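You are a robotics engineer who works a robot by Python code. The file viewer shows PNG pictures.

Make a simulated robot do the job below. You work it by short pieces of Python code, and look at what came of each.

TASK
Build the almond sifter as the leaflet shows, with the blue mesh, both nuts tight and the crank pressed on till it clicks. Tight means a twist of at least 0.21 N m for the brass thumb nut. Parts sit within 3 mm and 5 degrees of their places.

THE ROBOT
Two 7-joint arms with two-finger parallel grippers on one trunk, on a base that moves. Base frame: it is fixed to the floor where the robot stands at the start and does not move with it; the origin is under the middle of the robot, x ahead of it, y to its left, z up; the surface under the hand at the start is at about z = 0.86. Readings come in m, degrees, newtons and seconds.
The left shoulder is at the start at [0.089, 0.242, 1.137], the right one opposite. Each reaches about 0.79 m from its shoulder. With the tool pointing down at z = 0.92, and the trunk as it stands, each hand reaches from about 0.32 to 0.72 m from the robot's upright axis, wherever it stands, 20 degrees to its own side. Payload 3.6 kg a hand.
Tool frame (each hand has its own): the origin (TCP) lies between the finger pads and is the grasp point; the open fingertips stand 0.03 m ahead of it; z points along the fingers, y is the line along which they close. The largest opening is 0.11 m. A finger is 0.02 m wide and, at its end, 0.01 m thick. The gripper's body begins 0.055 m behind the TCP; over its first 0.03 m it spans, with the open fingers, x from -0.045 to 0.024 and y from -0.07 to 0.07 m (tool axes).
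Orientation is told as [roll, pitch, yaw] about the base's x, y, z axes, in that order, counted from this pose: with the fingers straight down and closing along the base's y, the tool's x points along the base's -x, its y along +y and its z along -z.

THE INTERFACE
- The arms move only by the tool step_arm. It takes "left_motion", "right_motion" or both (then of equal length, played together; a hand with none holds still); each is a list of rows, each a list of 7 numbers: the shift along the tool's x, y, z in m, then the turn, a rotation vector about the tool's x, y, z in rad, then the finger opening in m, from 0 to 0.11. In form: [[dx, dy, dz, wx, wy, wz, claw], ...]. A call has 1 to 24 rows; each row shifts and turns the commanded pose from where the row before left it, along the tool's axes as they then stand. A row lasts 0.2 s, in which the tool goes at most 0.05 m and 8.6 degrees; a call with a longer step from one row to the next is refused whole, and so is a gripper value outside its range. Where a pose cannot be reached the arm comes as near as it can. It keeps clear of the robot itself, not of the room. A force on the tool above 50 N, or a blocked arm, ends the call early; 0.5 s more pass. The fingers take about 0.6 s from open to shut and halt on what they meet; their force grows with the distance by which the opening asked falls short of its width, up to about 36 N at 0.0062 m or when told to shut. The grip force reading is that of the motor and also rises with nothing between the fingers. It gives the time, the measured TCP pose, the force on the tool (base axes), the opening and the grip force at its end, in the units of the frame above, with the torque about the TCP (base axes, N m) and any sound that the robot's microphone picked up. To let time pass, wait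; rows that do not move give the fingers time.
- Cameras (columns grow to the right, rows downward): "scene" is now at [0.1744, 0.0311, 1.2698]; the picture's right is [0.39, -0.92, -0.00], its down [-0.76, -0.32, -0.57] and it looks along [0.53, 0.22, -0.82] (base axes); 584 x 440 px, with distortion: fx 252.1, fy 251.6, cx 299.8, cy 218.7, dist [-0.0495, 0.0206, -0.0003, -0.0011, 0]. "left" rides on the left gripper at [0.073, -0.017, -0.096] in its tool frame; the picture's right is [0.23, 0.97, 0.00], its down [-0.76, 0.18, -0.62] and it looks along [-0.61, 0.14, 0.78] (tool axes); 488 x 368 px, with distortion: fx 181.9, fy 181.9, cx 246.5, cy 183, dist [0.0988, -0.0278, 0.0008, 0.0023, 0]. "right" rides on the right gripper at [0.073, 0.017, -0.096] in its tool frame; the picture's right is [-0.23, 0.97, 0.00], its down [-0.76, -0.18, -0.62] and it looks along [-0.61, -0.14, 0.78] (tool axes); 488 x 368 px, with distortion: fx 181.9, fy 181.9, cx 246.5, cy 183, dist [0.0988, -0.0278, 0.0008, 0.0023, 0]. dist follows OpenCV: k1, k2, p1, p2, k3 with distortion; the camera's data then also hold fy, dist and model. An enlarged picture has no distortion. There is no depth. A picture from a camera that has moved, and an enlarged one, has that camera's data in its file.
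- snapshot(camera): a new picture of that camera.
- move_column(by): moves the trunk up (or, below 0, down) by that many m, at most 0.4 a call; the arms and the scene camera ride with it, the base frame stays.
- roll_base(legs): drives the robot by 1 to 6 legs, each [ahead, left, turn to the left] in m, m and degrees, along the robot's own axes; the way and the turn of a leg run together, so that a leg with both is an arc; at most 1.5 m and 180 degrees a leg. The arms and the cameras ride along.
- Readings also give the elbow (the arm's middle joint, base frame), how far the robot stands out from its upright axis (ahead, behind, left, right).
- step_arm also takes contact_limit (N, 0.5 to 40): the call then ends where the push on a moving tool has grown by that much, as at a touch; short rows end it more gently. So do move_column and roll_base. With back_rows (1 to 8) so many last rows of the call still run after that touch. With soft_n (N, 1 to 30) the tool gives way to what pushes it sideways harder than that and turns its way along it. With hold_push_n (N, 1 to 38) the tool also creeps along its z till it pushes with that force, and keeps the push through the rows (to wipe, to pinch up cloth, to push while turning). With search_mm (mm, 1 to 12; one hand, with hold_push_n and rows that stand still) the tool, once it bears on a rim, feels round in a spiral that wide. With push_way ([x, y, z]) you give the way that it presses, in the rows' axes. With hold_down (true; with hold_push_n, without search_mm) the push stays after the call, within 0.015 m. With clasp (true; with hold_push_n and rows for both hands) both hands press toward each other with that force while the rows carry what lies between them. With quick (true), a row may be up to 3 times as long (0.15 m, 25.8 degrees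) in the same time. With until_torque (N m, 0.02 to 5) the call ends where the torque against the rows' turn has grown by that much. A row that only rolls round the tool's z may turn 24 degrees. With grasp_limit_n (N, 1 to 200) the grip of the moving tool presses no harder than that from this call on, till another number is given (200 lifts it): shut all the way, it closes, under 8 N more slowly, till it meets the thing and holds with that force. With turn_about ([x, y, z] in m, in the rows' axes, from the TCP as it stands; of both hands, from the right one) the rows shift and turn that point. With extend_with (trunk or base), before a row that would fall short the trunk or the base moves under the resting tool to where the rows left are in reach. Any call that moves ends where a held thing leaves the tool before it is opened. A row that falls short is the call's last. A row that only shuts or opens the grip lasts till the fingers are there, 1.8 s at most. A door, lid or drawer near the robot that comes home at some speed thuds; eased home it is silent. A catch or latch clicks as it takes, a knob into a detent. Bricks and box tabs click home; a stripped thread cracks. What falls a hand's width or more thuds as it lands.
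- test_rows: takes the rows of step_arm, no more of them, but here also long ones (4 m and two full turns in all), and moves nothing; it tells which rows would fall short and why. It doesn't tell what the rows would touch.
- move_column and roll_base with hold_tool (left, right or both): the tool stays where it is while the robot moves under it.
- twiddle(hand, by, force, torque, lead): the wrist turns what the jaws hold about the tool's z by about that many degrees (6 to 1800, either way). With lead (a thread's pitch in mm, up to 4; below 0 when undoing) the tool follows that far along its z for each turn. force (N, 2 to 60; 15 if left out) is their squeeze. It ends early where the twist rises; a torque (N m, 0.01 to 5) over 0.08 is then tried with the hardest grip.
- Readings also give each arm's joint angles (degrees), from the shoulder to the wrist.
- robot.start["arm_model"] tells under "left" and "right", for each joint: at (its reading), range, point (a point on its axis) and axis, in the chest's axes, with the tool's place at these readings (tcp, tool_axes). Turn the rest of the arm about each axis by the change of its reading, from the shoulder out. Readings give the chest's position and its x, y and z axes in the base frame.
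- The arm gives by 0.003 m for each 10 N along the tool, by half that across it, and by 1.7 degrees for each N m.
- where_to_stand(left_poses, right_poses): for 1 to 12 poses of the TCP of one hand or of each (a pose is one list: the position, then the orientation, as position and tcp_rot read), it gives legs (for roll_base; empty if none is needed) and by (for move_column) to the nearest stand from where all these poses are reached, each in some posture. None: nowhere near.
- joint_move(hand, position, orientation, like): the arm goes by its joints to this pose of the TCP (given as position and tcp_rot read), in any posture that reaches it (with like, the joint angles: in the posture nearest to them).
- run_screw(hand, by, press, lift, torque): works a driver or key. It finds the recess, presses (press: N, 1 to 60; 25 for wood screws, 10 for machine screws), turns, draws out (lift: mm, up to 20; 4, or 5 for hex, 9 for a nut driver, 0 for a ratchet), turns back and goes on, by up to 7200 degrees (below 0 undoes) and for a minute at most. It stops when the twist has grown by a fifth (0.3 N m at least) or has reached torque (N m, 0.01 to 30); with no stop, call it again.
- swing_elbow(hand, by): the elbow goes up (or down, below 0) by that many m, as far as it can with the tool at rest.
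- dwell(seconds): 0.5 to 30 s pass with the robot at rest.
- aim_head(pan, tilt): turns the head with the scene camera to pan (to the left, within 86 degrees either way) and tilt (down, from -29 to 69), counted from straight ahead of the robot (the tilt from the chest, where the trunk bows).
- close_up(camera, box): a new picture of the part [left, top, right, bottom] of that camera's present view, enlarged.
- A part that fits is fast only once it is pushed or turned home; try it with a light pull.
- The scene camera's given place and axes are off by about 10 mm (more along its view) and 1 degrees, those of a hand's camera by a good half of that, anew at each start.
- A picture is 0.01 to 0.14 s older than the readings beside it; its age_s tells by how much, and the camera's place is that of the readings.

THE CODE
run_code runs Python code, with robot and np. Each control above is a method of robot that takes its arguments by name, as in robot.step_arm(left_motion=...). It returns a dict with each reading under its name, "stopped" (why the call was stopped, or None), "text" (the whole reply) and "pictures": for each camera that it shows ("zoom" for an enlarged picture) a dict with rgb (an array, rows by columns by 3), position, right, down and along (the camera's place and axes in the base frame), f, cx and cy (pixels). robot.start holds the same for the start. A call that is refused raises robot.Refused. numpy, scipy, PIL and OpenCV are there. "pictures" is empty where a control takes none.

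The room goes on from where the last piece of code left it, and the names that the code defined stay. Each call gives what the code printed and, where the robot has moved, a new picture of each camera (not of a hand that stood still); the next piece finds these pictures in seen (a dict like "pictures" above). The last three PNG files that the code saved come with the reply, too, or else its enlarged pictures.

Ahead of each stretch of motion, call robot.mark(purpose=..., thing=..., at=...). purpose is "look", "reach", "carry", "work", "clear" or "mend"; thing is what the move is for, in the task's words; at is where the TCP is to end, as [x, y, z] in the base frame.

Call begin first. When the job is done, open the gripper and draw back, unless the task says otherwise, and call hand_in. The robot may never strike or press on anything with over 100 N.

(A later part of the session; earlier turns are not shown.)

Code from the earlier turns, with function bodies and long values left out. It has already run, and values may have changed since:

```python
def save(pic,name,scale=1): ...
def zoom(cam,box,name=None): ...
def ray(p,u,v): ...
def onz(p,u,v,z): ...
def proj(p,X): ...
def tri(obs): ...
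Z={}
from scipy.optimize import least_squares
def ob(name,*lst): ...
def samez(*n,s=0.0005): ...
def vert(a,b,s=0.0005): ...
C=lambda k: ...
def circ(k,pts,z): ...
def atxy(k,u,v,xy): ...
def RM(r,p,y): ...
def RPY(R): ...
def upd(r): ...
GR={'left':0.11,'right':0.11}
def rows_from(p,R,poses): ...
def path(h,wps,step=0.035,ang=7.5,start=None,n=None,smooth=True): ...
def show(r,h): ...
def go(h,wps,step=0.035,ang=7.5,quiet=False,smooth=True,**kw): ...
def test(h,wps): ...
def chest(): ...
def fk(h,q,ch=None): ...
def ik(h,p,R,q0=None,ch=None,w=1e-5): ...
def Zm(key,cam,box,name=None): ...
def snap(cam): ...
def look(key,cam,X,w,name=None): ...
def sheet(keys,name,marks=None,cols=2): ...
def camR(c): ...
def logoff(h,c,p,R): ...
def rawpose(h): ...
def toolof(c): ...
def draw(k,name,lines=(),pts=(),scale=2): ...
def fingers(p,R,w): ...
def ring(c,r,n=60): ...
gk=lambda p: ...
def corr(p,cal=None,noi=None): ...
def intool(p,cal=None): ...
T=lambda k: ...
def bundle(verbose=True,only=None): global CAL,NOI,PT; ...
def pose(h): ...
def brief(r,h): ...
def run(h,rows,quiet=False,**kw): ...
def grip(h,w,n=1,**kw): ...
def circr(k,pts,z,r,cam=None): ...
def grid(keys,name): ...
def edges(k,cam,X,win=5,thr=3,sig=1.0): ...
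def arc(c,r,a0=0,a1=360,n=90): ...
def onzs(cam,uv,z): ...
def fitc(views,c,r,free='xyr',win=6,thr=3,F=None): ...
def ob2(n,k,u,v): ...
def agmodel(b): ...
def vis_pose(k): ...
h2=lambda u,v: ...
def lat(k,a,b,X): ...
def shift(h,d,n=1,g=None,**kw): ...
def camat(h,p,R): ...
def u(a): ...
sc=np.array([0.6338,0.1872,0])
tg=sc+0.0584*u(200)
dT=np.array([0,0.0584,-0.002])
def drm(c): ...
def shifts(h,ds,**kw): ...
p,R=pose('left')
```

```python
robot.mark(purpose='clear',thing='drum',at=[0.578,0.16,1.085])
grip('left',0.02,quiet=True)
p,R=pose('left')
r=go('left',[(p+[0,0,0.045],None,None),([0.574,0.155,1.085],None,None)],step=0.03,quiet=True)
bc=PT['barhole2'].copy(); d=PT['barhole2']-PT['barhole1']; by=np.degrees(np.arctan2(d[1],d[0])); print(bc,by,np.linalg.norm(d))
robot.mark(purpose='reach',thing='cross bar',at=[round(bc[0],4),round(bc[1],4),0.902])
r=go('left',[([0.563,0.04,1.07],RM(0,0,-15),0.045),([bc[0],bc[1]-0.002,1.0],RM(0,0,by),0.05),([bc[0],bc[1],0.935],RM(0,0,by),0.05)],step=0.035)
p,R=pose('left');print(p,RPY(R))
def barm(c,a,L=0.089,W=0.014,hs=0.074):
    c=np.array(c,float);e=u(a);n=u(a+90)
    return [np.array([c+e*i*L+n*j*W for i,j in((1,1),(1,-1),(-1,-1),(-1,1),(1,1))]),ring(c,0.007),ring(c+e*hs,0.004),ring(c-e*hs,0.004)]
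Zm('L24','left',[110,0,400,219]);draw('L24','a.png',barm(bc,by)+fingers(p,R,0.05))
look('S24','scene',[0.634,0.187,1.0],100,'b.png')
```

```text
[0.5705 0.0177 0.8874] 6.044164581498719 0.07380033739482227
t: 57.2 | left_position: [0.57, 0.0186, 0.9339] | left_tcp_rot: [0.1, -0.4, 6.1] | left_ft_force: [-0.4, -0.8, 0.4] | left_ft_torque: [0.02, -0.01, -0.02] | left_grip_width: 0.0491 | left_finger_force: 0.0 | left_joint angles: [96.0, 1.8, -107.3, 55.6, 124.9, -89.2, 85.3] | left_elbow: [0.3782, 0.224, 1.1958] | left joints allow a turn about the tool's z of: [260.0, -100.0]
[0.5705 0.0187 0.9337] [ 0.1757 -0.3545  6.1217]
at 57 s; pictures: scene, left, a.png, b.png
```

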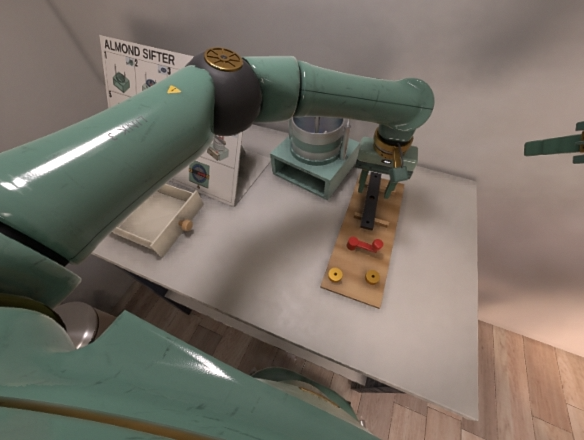

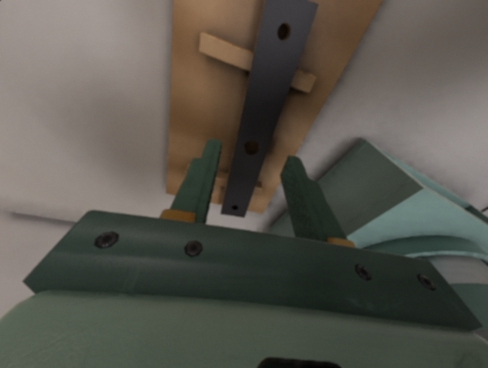

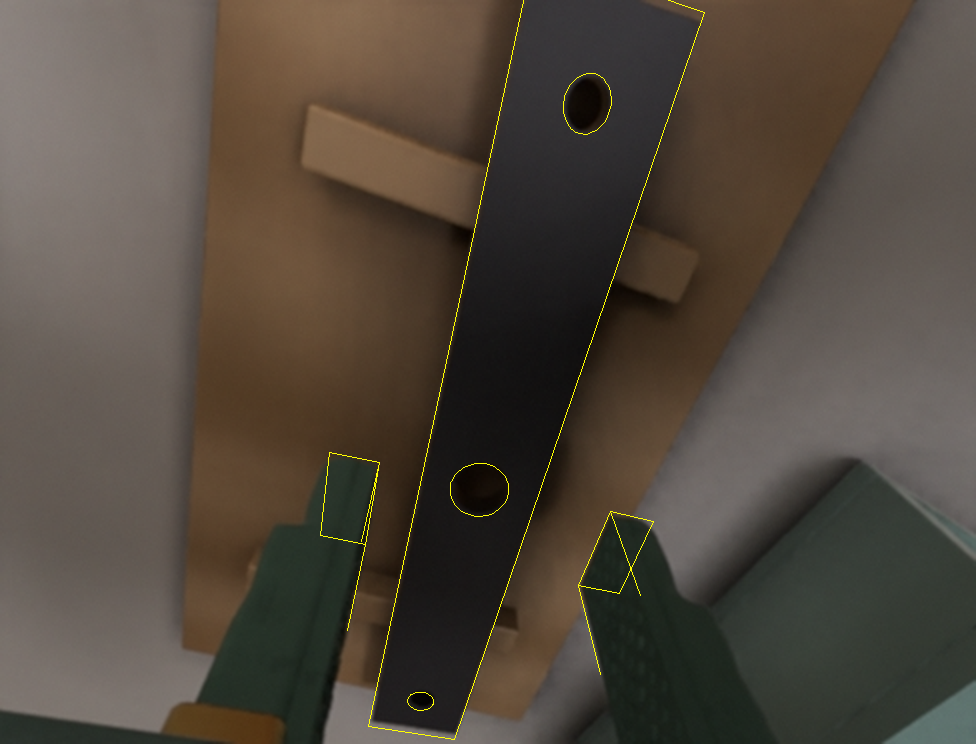

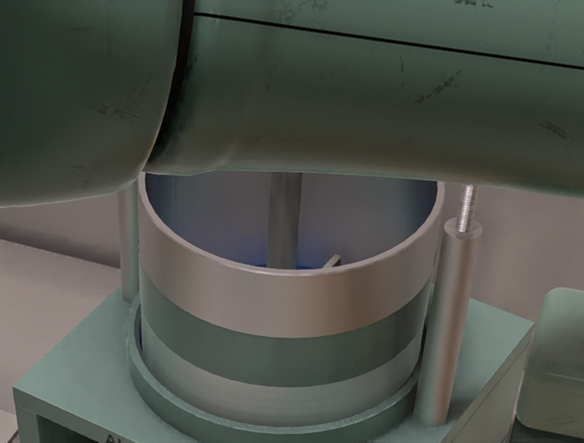

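```python
r=go('left',[([bc[0],bc[1],0.9035],RM(0,0,by),0.042)],step=0.015)
p,R=pose('left');print(p,RPY(R))
Zm('L25','left',[110,10,400,229]);draw('L25','a.png',barm(bc,by)+fingers(p,R,0.042))
```

```text
t: 58.4 | left_position: [0.5707, 0.0166, 0.904] | left_tcp_rot: [0.0, 0.1, 6.1] | left_ft_force: [0.2, -0.3, 0.4] | left_ft_torque: [0.02, 0.02, 0.03] | left_grip_width: 0.0432 | left_finger_force: 0.0 | left_joint angles: [92.9, -0.3, -109.5, 51.4, 124.0, -85.7, 82.0] | left_elbow: [0.3742, 0.2143, 1.176] | left joints allow a turn about the tool's z of: [260.0, -100.0]
[0.5714 0.0169 0.9033] [-0.0027  0.0303  6.1357]
at 58 s; pictures: scene, left, a.png
```

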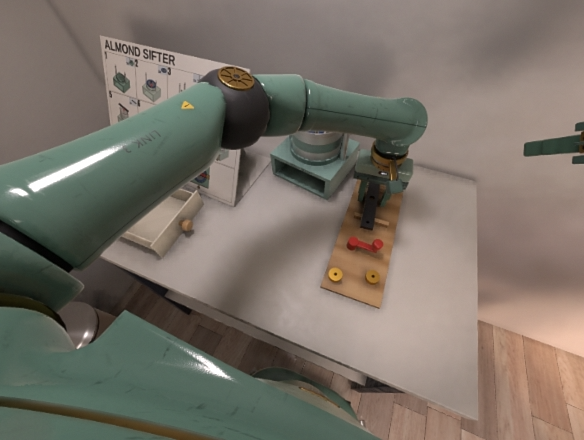

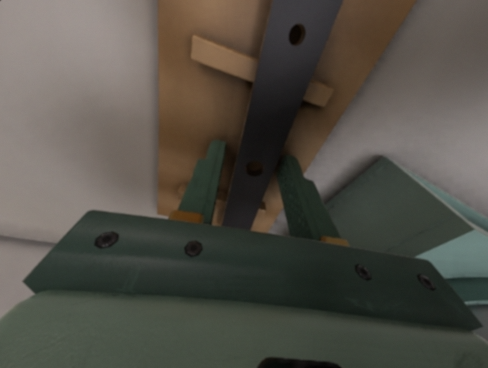

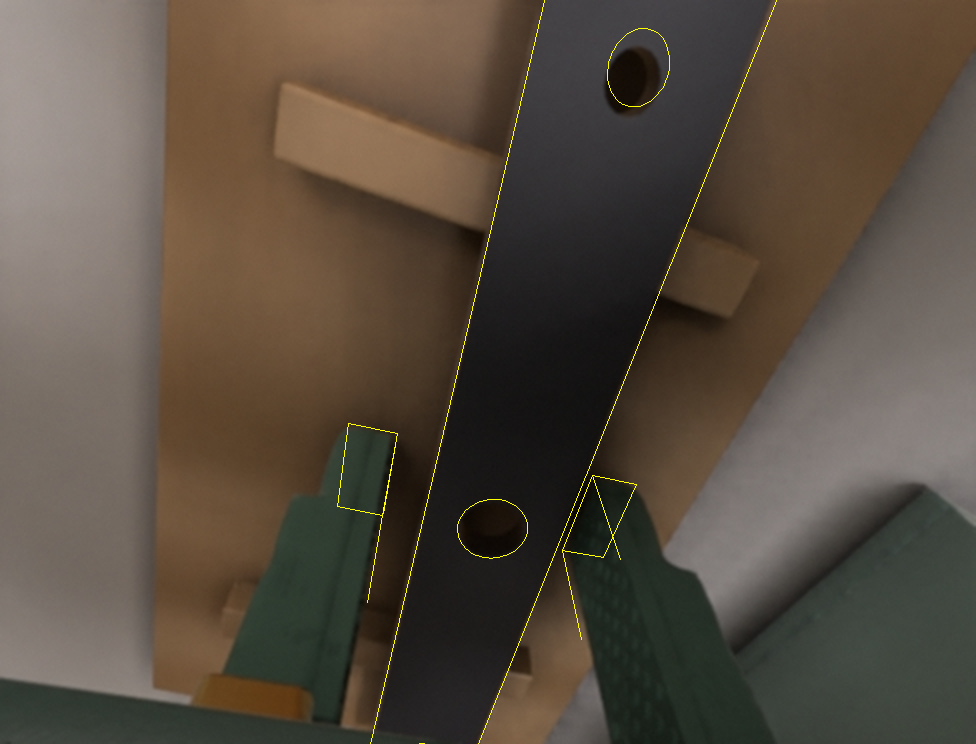

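```python
r=grip('left',0.0,grasp_limit_n=200)
assert 0.023<r['left_grip_width']<0.031
Zm('L26','left',[110,10,400,229])
pc=(PT['postLtip']+PT['postRtip'])/2; d=PT['postLtip']-PT['postRtip']; py=np.degrees(np.arctan2(d[1],d[0])); print(pc,py,np.linalg.norm(d))
robot.mark(purpose='carry',thing='cross bar',at=[round(pc[0],4),round(pc[1],4),1.049])
p,R=pose('left')
r=go('left',[(p+[0,0,0.04],None,None),([0.572,0.02,1.02],RM(0,0,-35),None),([0.59,0.055,1.10],RM(0,0,-75),None),([pc[0]-0.005,pc[1]-0.03,1.10],RM(0,0,py-180),None),([pc[0],pc[1],1.097],None,None),([pc[0],pc[1],1.084],None,None)],step=0.028)
p,R=pose('left');print(p,RPY(R))
Zm('L27','left',[255,0,345,68]);look('S27','scene',pc,90);look('R27','right',pc+[0,0,0.01],82)
bT=np.array([0,0,0.016])
for k,n in (('L27','a'),('S27','b'),('R27','c')): draw(k,n+'.png',barm(p+R@bT,RPY(R)[2],L=0.088),[PT[n] for n in('postLtip','postRtip','shtip')])
```

```text
t: 58.9 | left_position: [0.5715, 0.0186, 0.9031] | left_tcp_rot: [0.1, 0.2, 6.1] | left_ft_force: [-0.4, 0.3, 0.0] | left_mean force: [0.0, 0.05, -0.04] | left_ft_torque: [0.01, -0.02, 0.01] | left_grip_width: 0.0275 | left_finger_force: 36.0 | left_joint angles: [93.0, -0.2, -109.5, 51.5, 124.0, -85.8, 82.0] | left_elbow: [0.3742, 0.2143, 1.176] | left joints allow a turn about the tool's z of: [260.0, -100.0]
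[0.6334 0.1871 1.045 ] 79.83942371014616 0.14780100781419933
t: 63.3 | left_position: [0.6351, 0.1868, 1.0827] | left_tcp_rot: [-0.2, -0.5, -100.4] | left_ft_force: [-1.2, 0.0, -0.7] | left_ft_torque: [-0.01, 0.02, -0.05] | left_grip_width: 0.0275 | left_finger_force: 35.8 | left_joint angles: [99.8, 16.4, -80.1, 45.9, 127.6, -123.3, -28.2] | left_elbow: [0.374, 0.3025, 1.2294] | left joints allow a turn about the tool's z of: [150.0, -220.0]
[0.6352 0.1866 1.0822] [  -0.1208   -0.5319 -100.3404]
at 63 s; pictures: scene, left, a.png, b.png, c.png
```

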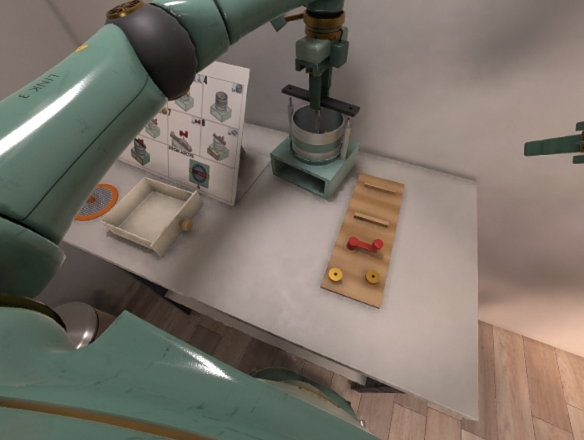

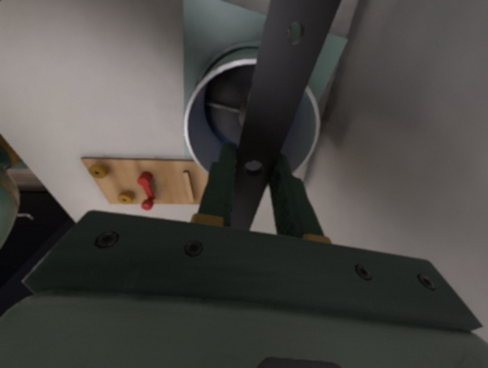

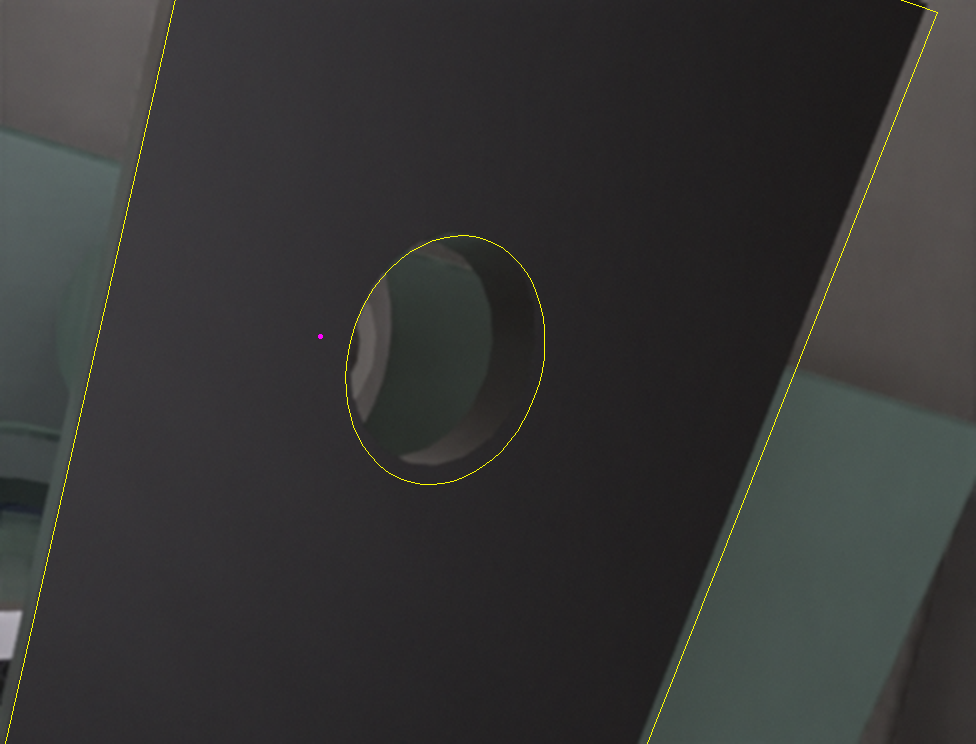

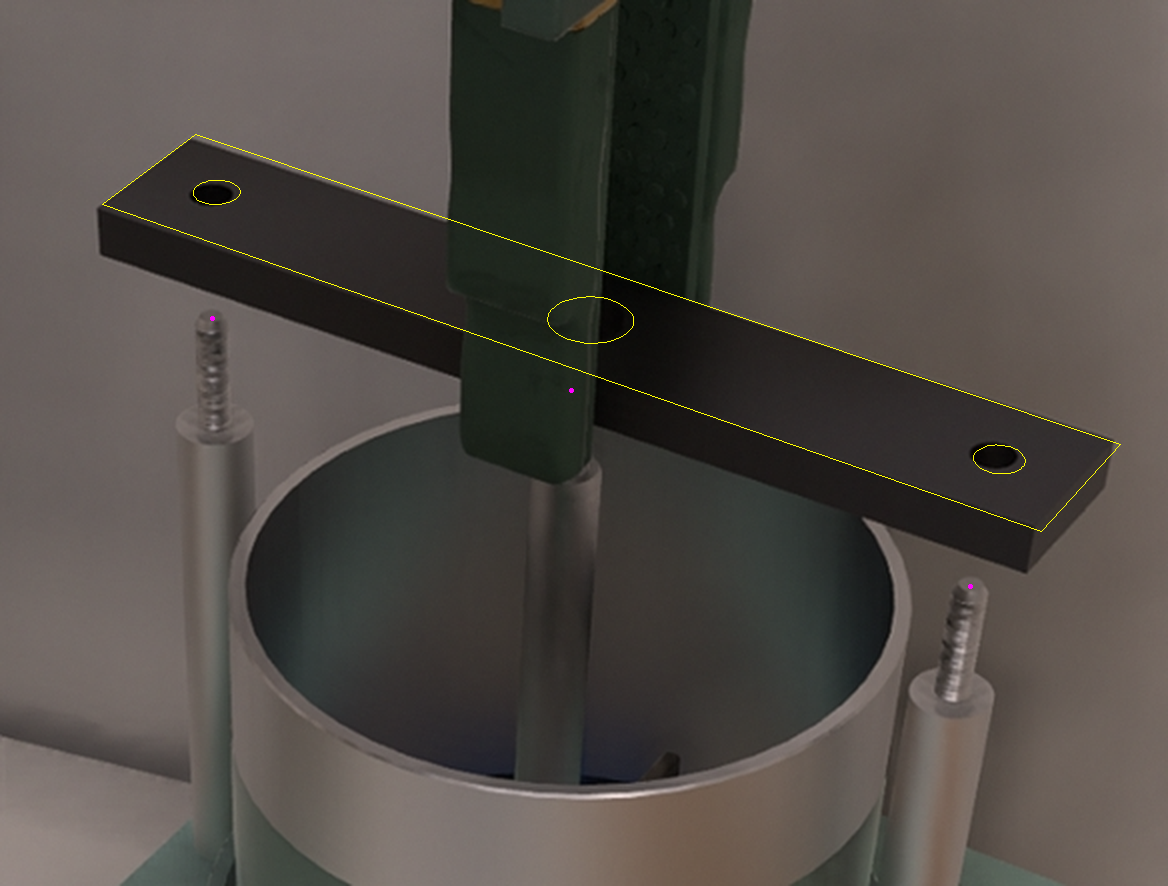

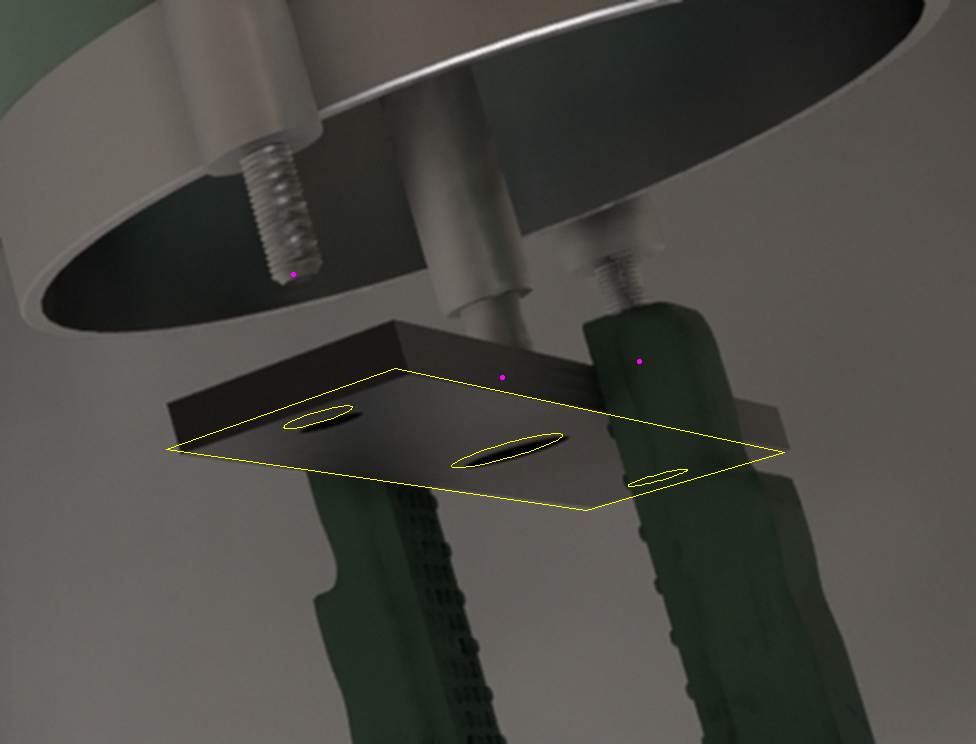

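```python
def t2(*o): return tri([(C(k),*h2(a,b)) for k,a,b in o])
M=dict(Rhole=t2(('S27',996,457),('R27',331,422)),Rtip=t2(('S27',971,586),('R27',300,275)),Rsh=t2(('S27',951,696),('R27',264,153)),Lsh=t2(('S27',215,423),('R27',615,261)),
 RF=t2(('S27',1034,530),('R27',408,369)),RB=t2(('S27',1112,441),('R27',181,451)),LF=t2(('S27',97,208),('R27',790,449)),RFb=t2(('S27',1026,573),('R27',394,319)),LFb=t2(('S27',100,254),('R27',777,406)),Lhole=t2(('S27',214,193),('L27',444,358)),sh=t2(('S27',566,472),('R27',486,303)))
for k,v in M.items(): print(k,*v)
d=M['LF'][0]-M['RF'][0];print(np.degrees(np.arctan2(d[1],d[0])),d)
d=M['Lsh'][0]-M['Rsh'][0];print(np.degrees(np.arctan2(d[1],d[0])),d)
print(p+R@bT,fitc(['L27'],[0.074,0,0.016],0.0038,'xyr',win=6,thr=0.7,F=T))
```

```text
Rhole [0.6206 0.114  1.0673] [0.1006 0.1006]
Rtip [0.6195 0.1141 1.0456] [0.0423 0.0423]
Rsh [0.6194 0.1141 1.0261] [0.5235 0.5235]
Lsh [0.6456 0.2597 1.026 ] [0.0139 0.0139]
RF [0.6046 0.1033 1.0667] [0.0285 0.0285]
RB [0.6321 0.0985 1.067 ] [0.0803 0.0803]
LF [0.6366 0.2762 1.0658] [0.0068 0.0068]
RFb [0.6046 0.1032 1.0596] [0.0387 0.0387]
LFb [0.6366 0.2762 1.0578] [0.0759 0.0759]
Lhole [0.6483 0.2595 1.0661] [0.1414 0.1414]
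sh [0.6327 0.1881 1.0412] [0.5984 0.5984]
79.53069773983091 [ 0.032   0.1729 -0.0009]
79.79753441820843 [ 0.0262  0.1456 -0.0001]
[0.6351 0.1864 1.0662] (array([ 0.0746, -0.0001,  0.016 ,  0.0037]), [86], 0.02)
at 63 s; pictures: none, as the robot has not moved
```

```python
p,R=pose('left'); bB=np.array([0,0,0.024]); b=p+R@bB+[-0.0017,0.0001,-0.0105]; B=RM(0.0,0.0,-100.05)
r=go('left',[(b+[0,0,0.008]-B@bB,B,None),(b-B@bB,B,None)],step=0.004)
p,R=pose('left');print(p,RPY(R))
Zm('L28','left',[255,0,345,68]);look('S28','scene',pc,90);look('R28','right',pc+[0,0,0.01],82)
for k,n in (('L28','a'),('S28','b'),('R28','c')): draw(k,n+'.png')
```

```text
t: 64.4 | left_position: [0.6323, 0.1856, 1.071] | left_tcp_rot: [0.0, 0.4, -100.4] | left_ft_force: [0.4, 0.0, -0.9] | left_ft_torque: [-0.01, 0.01, -0.02] | left_grip_width: 0.0275 | left_finger_force: 35.6 | left_joint angles: [98.8, 17.3, -80.4, 48.5, 126.3, -122.2, -27.3] | left_elbow: [0.3694, 0.3071, 1.2234] | left joints allow a turn about the tool's z of: [150.0, -220.0]
[0.6321 0.1856 1.0716] [   0.0401    0.1814 -100.3691]
at 64 s; pictures: scene, left, a.png, b.png, c.png
```

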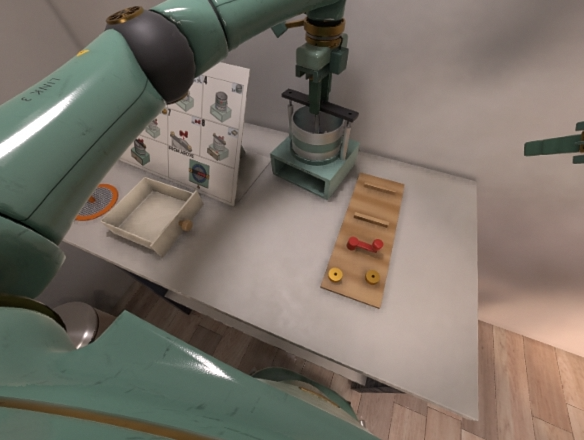

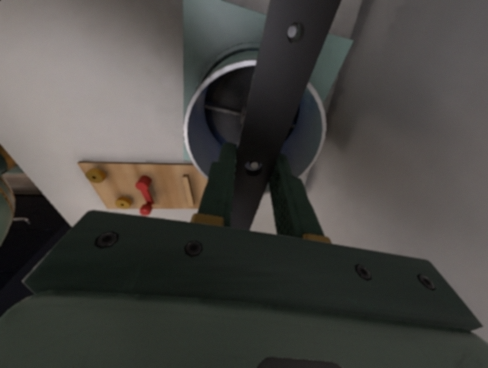

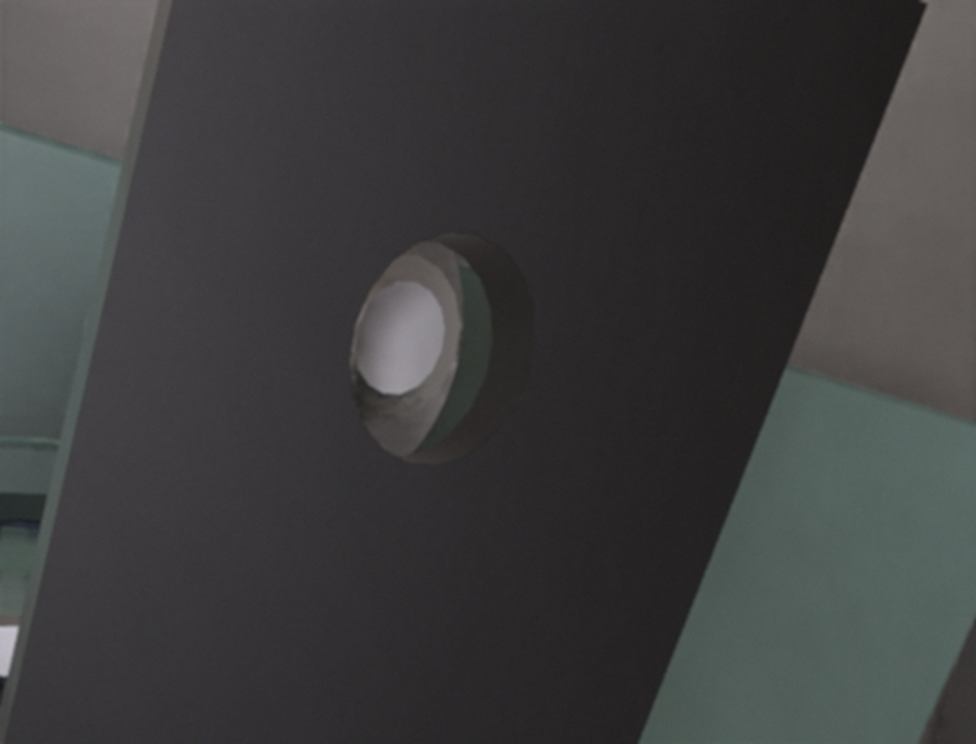

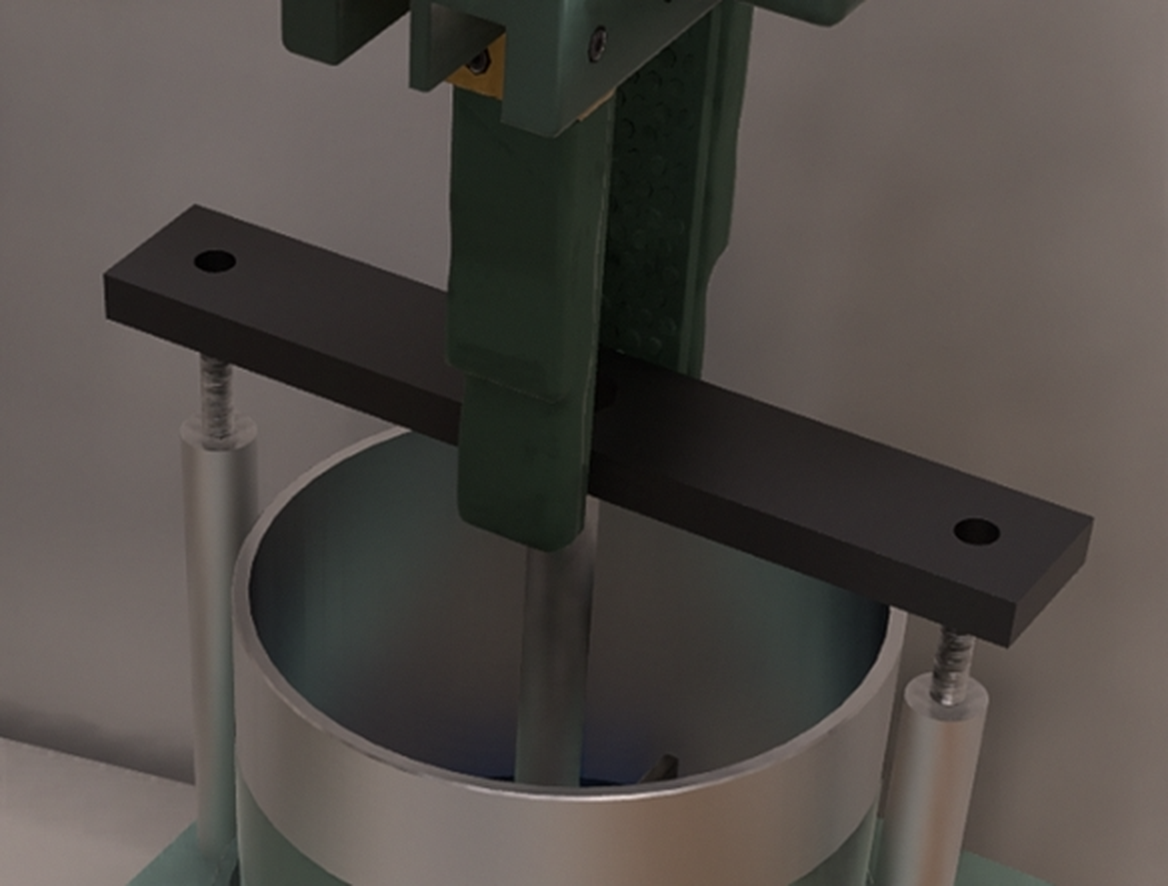

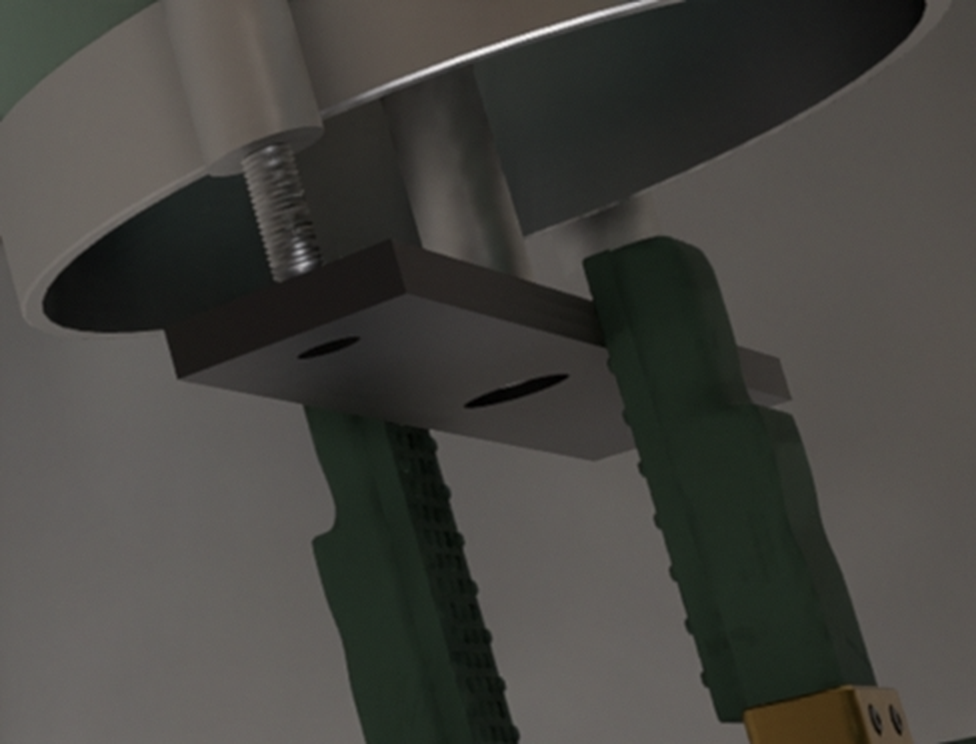

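```python
M=dict(Rhole=t2(('S28',977,531),('R28',328.5,348)),Rsh=t2(('S28',946,697),('R28',264,153)),Lsh=t2(('S28',219,432),('R27',615,261)),
 RF=t2(('S28',1015,606),('R28',407,293)),RB=t2(('S28',1093,517),('R28',178,378)),LF=t2(('S28',104,274),('R28',792,399)),LB=t2(('S28',195,204),('R28',595,461)))
for k,v in M.items(): print(k,*v)
Lm=(M['LF'][0]+M['LB'][0])/2;Rm=(M['RF'][0]+M['RB'][0])/2;e=(Lm-Rm)/np.linalg.norm(Lm-Rm);c=(Lm+Rm)/2
print('L off',c+e*0.074-M['Lsh'][0],'R off',c-e*0.074-M['Rsh'][0],M['Rhole'][0]-M['Rsh'][0])
s=onz(T('L28'),*h2(400,338),0.0265);print('stud in tool',s,'hole-stud base',R@(np.array([0.0746,-0.0001,0.0265])-s))
```

```text
Rhole [0.6182 0.1137 1.0571] [0.1144 0.1144]
Rsh [0.6195 0.1142 1.0262] [0.338 0.338]
Lsh [0.6454 0.2596 1.0259] [0.1959 0.1959]
RF [0.6019 0.1027 1.0568] [0.3419 0.3419]
RB [0.6294 0.0977 1.0569] [0.0043 0.0043]
LF [0.6339 0.2752 1.0575] [0.053 0.053]
LB [0.6612 0.2702 1.0577] [0.1045 0.1045]
L off [-0.0004 -0.0003  0.0316] R off [-0.0014 -0.0005  0.0307] [-0.0013 -0.0005  0.0309]
stud in tool [ 0.0751 -0.0001  0.0265] hole-stud base [-0.0001 -0.0005 -0.    ]
at 64 s; pictures: none, as the robot has not moved
```

```python
p,R=pose('left')
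rows=[[*map(float,R.T@np.array([0.0006,0.0004,-0.0005])),0,0,-np.radians(0.3),0.0],[*map(float,R.T@np.array([0,0,-0.0015])),0,0,0,0.0]]+[[*map(float,R.T@np.array([0,0,-0.0028])),0,0,0,0.0]]*9
r=run('left',rows,contact_limit=8)
p,R=pose('left');print(p,RPY(R))
Zm('L29','left',[170,0,400,200],'a.png');look('S29','scene',pc-[0,0,0.01],90,'b.png');look('R29','right',pc-[0,0,0.01],82,'c.png')
```

```text
t: 66.3 | left_position: [0.6328, 0.186, 1.0646] | left_tcp_rot: [0.0, 0.3, -99.9] | left_ft_force: [-0.2, 0.0, 0.9] | left_ft_torque: [0.01, 0.03, -0.04] | left_grip_width: 0.0275 | left_finger_force: 35.7 | left_joint angles: [98.0, 17.1, -80.2, 48.1, 125.2, -121.3, -27.6] | left_elbow: [0.3719, 0.3042, 1.2193] | left joints allow a turn about the tool's z of: [150.0, -220.0] | stopped in row 7 (left hand): the force on the tool changed by as much as was asked; the commanded pose now lies on the row's line, as far along as the tool got
[0.6333 0.1855 1.0646] [  0.0206   0.2131 -99.8301]
at 66 s; pictures: scene, left, a.png, b.png, c.png
```

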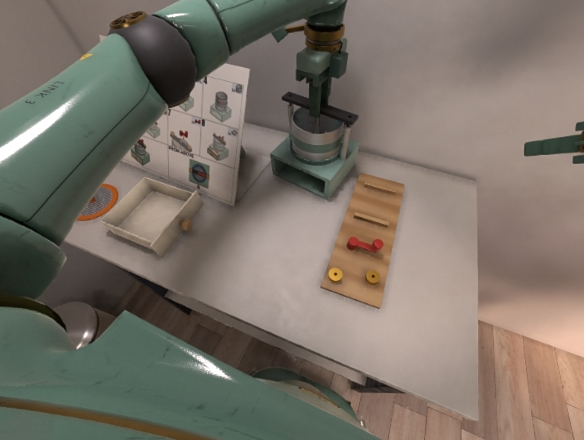

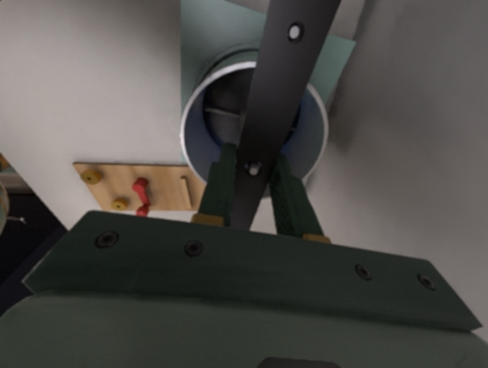

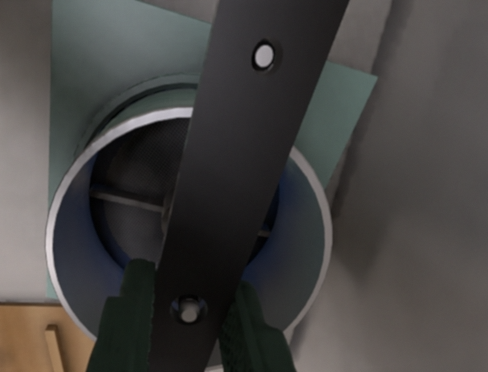

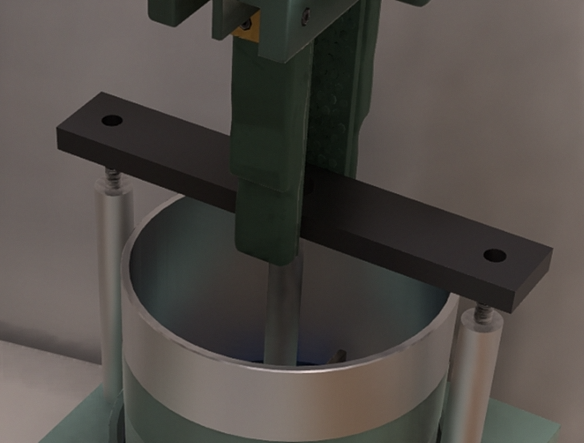

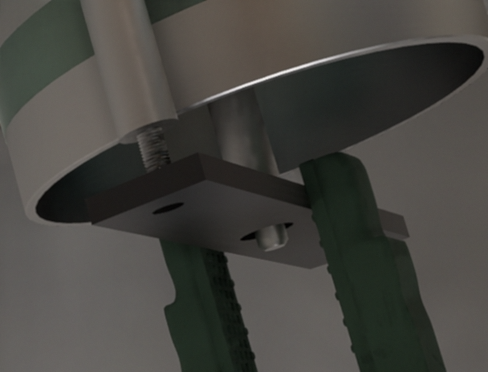

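```python
Zm('L29c','left',[223,145,283,190]);Zm('L29h','left',[255,0,345,68])
def bright(k,g=0.55): Z[k]['rgb']=(255*(Z[k]['rgb']/255.)**g).astype(np.uint8)
bright('L29c');bright('L29h')
draw('L29c','a.png');draw('L29h','b.png');draw('R29','c.png')
```

```text
at 66 s; pictures: a.png, b.png, c.png
```

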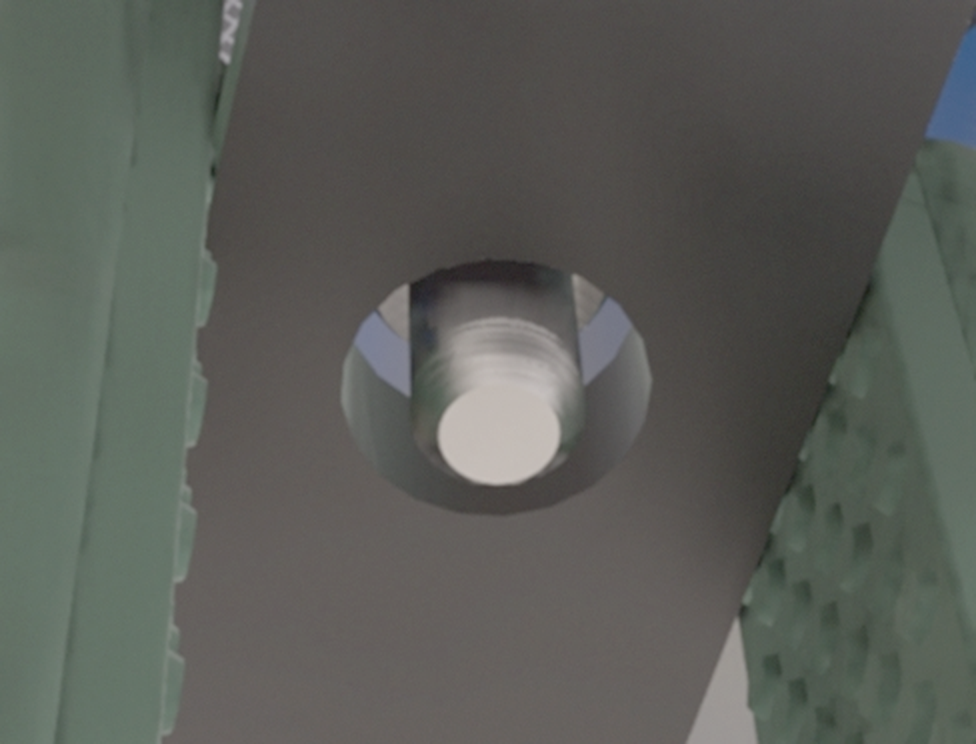

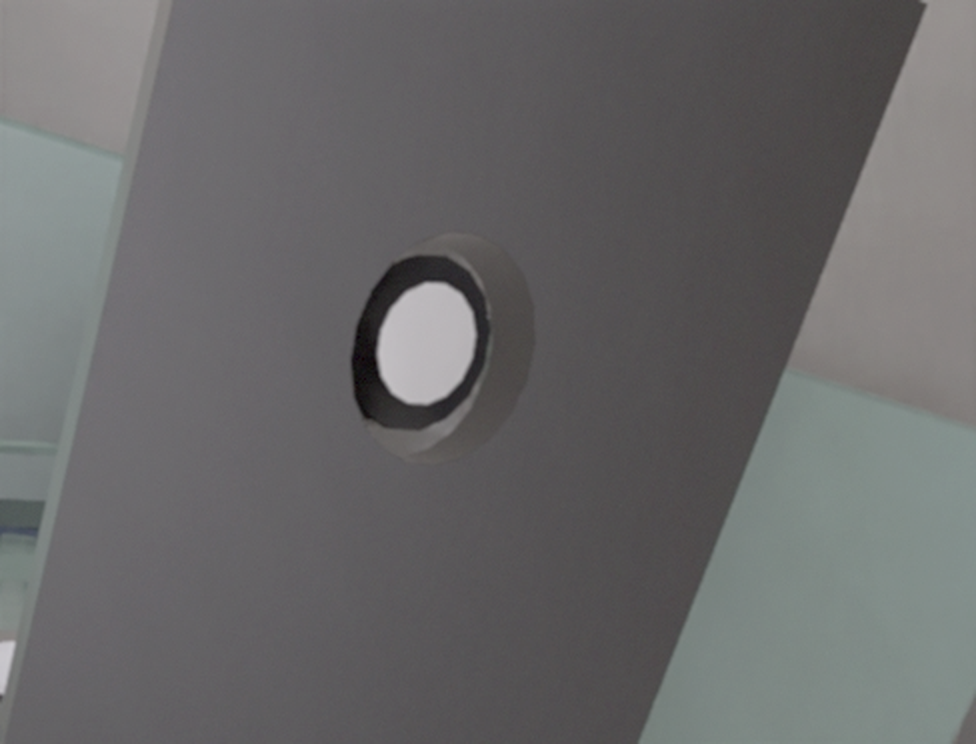

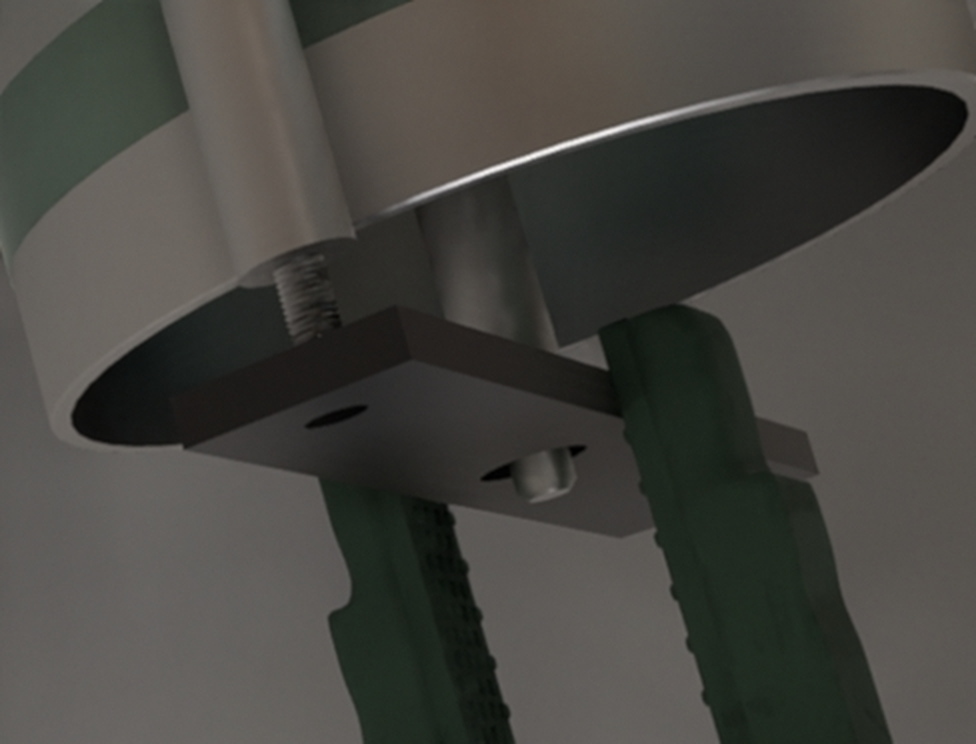

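```python
print('hole',fitc(['L29c'],[0.0006,0,0.016],0.007,'xyr',win=8,thr=0.7,F=T))
for z in (0.0105,0.011,0.012): print('tip',onz(T('L29c'),*h2(499,435),z))
print('stud',onz(T('L29h'),*h2(427,343),0.020))
sh=np.array([onz(T('L29c'),*h2(*a),0.024) for a in ((378,312),(408,342),(580,332),(606,296))]);print(sh)
print(least_squares(lambda c:np.linalg.norm(sh[:,:2]-c,axis=1)-0.006,[0.002,0]).x)
print(t2(('L29c',499,435),('R29',548,494)),t2(('L29c',496,388),('R29',533,463)))
```

```text
hole (array([ 0.0008, -0.0001,  0.016 ,  0.0067]), [88], 0.03)
tip [ 0.0022 -0.0005  0.0105]
tip [ 0.0018 -0.0004  0.011 ]
tip [ 0.0012 -0.0002  0.012 ]
stud [ 0.0749 -0.0001  0.02  ]
[[-0.0014 -0.0049  0.024 ]
 [-0.0026 -0.0031  0.024 ]
 [-0.0003  0.0045  0.024 ]
 [ 0.0018  0.0051  0.024 ]]
[ 0.0029 -0.0007]
(array([0.6331, 0.1885, 1.0554]), array([0.55, 0.55])) (array([0.6333, 0.1873, 1.0501]), array([0.5317, 0.5317]))
at 66 s; pictures: none, as the robot has not moved
```

```python
robot.mark(purpose='work',thing='cross bar',at=[0.6333,0.187,1.049])
rows=[[0.0007,-0.0002,-0.0008,0,0,0,0.0],[0.0007,-0.0002,0,0,0,0,0.0]]+[[0,0,0.002,0,0,0,0.0]]*10
r=run('left',rows,contact_limit=10)
p,R=pose('left');print(p,RPY(R))
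Zm('L30c','left',[218,140,288,193]);Zm('L30h','left',[255,0,345,68]);bright('L30c');bright('L30h')
draw('L30c','a.png');draw('L30h','b.png');look('R30','right',pc-[0,0,0.01],82,'c.png')
```

```text
t: 69.0 | left_position: [0.6329, 0.1872, 1.0504] | left_tcp_rot: [0.1, 0.1, -100.0] | left_ft_force: [0.3, -1.8, 6.8] | left_ft_torque: [-0.05, 0.02, -0.04] | left_grip_width: 0.0275 | left_finger_force: 36.2 | left_joint angles: [96.2, 17.8, -79.9, 49.1, 123.2, -119.2, -28.7] | left_elbow: [0.3716, 0.3118, 1.2077] | left joints allow a turn about the tool's z of: [150.0, -220.0]
[0.633  0.187  1.0502] [  0.1072   0.0281 -99.9415]
at 69 s; pictures: scene, left, a.png, b.png, c.png
```

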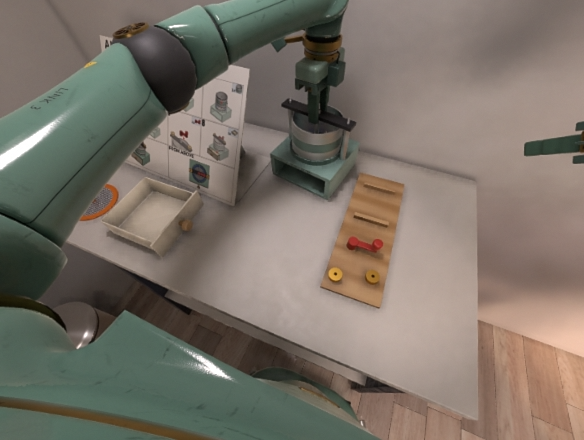

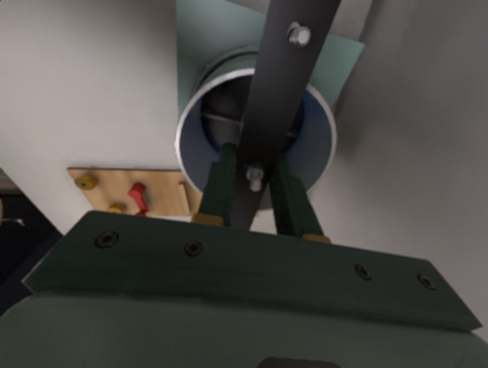

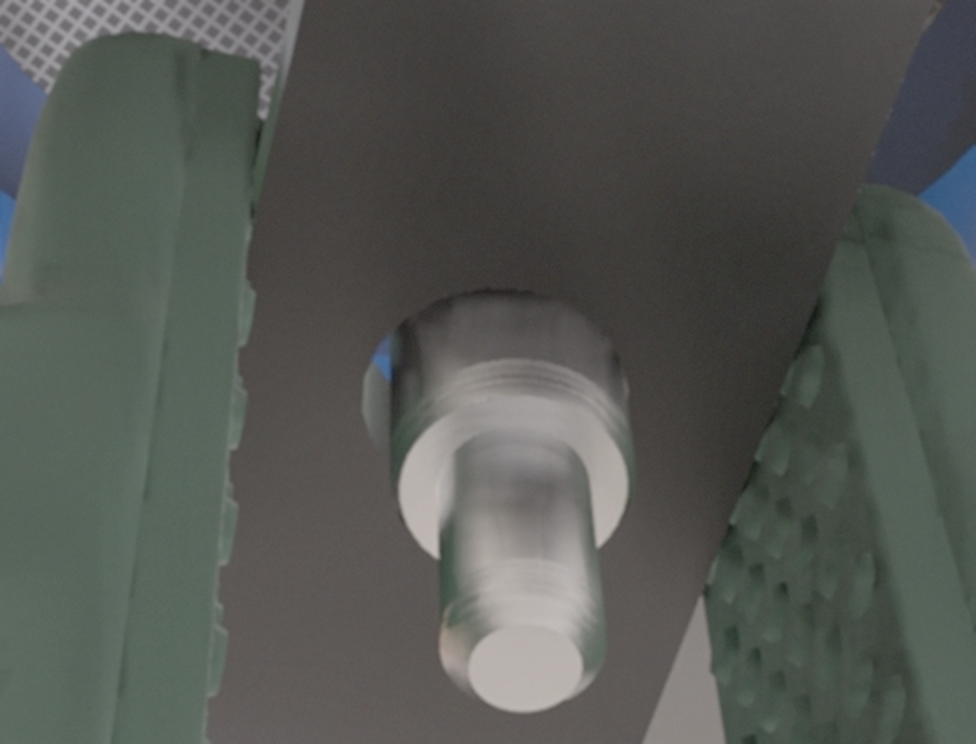

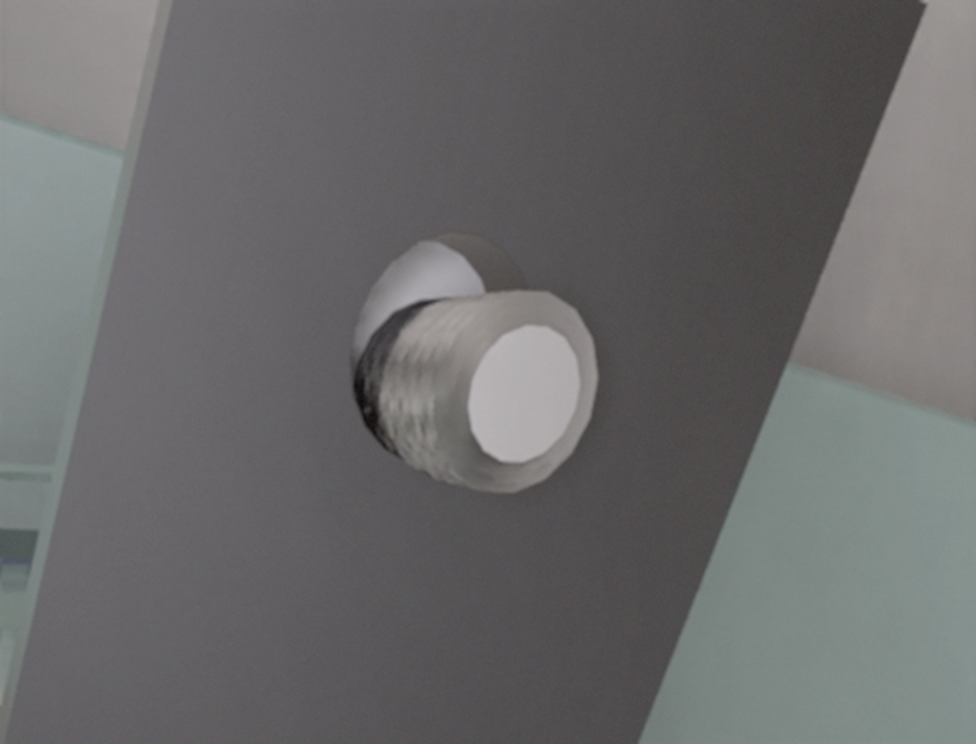

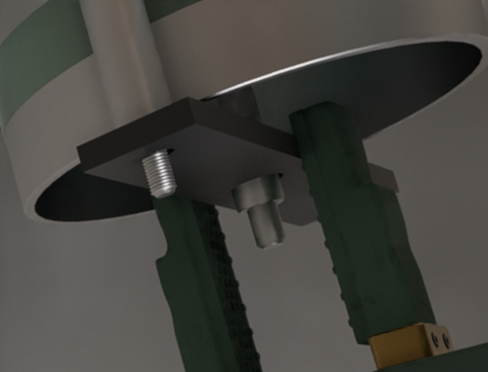

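```python
robot.mark(purpose='clear',thing='cross bar',at=[0.615,0.18,1.105])
run('left',[[0,0,-0.0012,0,0,0,0.0],[0,0,0,0,0,0,0.042]],quiet=True)
p,R=pose('left')
r=go('left',[(p+[0,0,0.05],None,None),([0.615,0.18,1.112],None,None)],step=0.028,quiet=True)
n1=PT['nutR'].copy();print(n1,PT['nutL'],PT['boardNL'])
robot.mark(purpose='reach',thing='first brass thumb nut',at=[round(n1[0],4),round(n1[1],4),0.9])
r=go('left',[([0.52,0.12,1.10],RM(0,0,-85),0.046),([n1[0]+0.005,n1[1]+0.005,0.97],RM(0,0,-50),0.048),([n1[0],n1[1],0.925],None,0.048)],step=0.038)
p,R=pose('left');print(p,RPY(R))
look('L31','left',n1,110)
x=fitc(['L31'],n1,0.003,'xyr',win=10);print(x,fitc(['L31'],x[0][:3],0.014,'xyr',win=8))
draw('L31','a.png',[ring(n1,0.014),ring(n1,0.003),ring(n1-[0,0,0.014],0.014)]+fingers(p,R,0.048))
look('R31','right',pc-[0,0,0.02],90,'b.png')
```

```text
[ 0.3789 -0.0322  0.882 ] [0.3549 0.0376 0.8821] [0.3257 0.057  0.866 ]
t: 74.0 | left_position: [0.3789, -0.0315, 0.923] | left_tcp_rot: [0.1, 0.1, -49.7] | left_ft_force: [0.8, -0.2, 0.4] | left_ft_torque: [-0.01, 0.02, 0.03] | left_grip_width: 0.0481 | left_finger_force: 0.0 | left_joint angles: [94.6, 6.3, -104.9, 101.1, 111.0, -90.3, 72.8] | left_elbow: [0.376, 0.2475, 1.1866] | left joints allow a turn about the tool's z of: [260.0, -140.0]
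[ 0.3789 -0.0314  0.9233] [  0.1307   0.0568 -49.6744]
(array([ 0.3784, -0.0328,  0.882 ,  0.0033]), [90], 0.0) (array([ 0.3784, -0.0327,  0.882 ,  0.0135]), [81], 0.05)
at 74 s; pictures: scene, left, a.png, b.png
```

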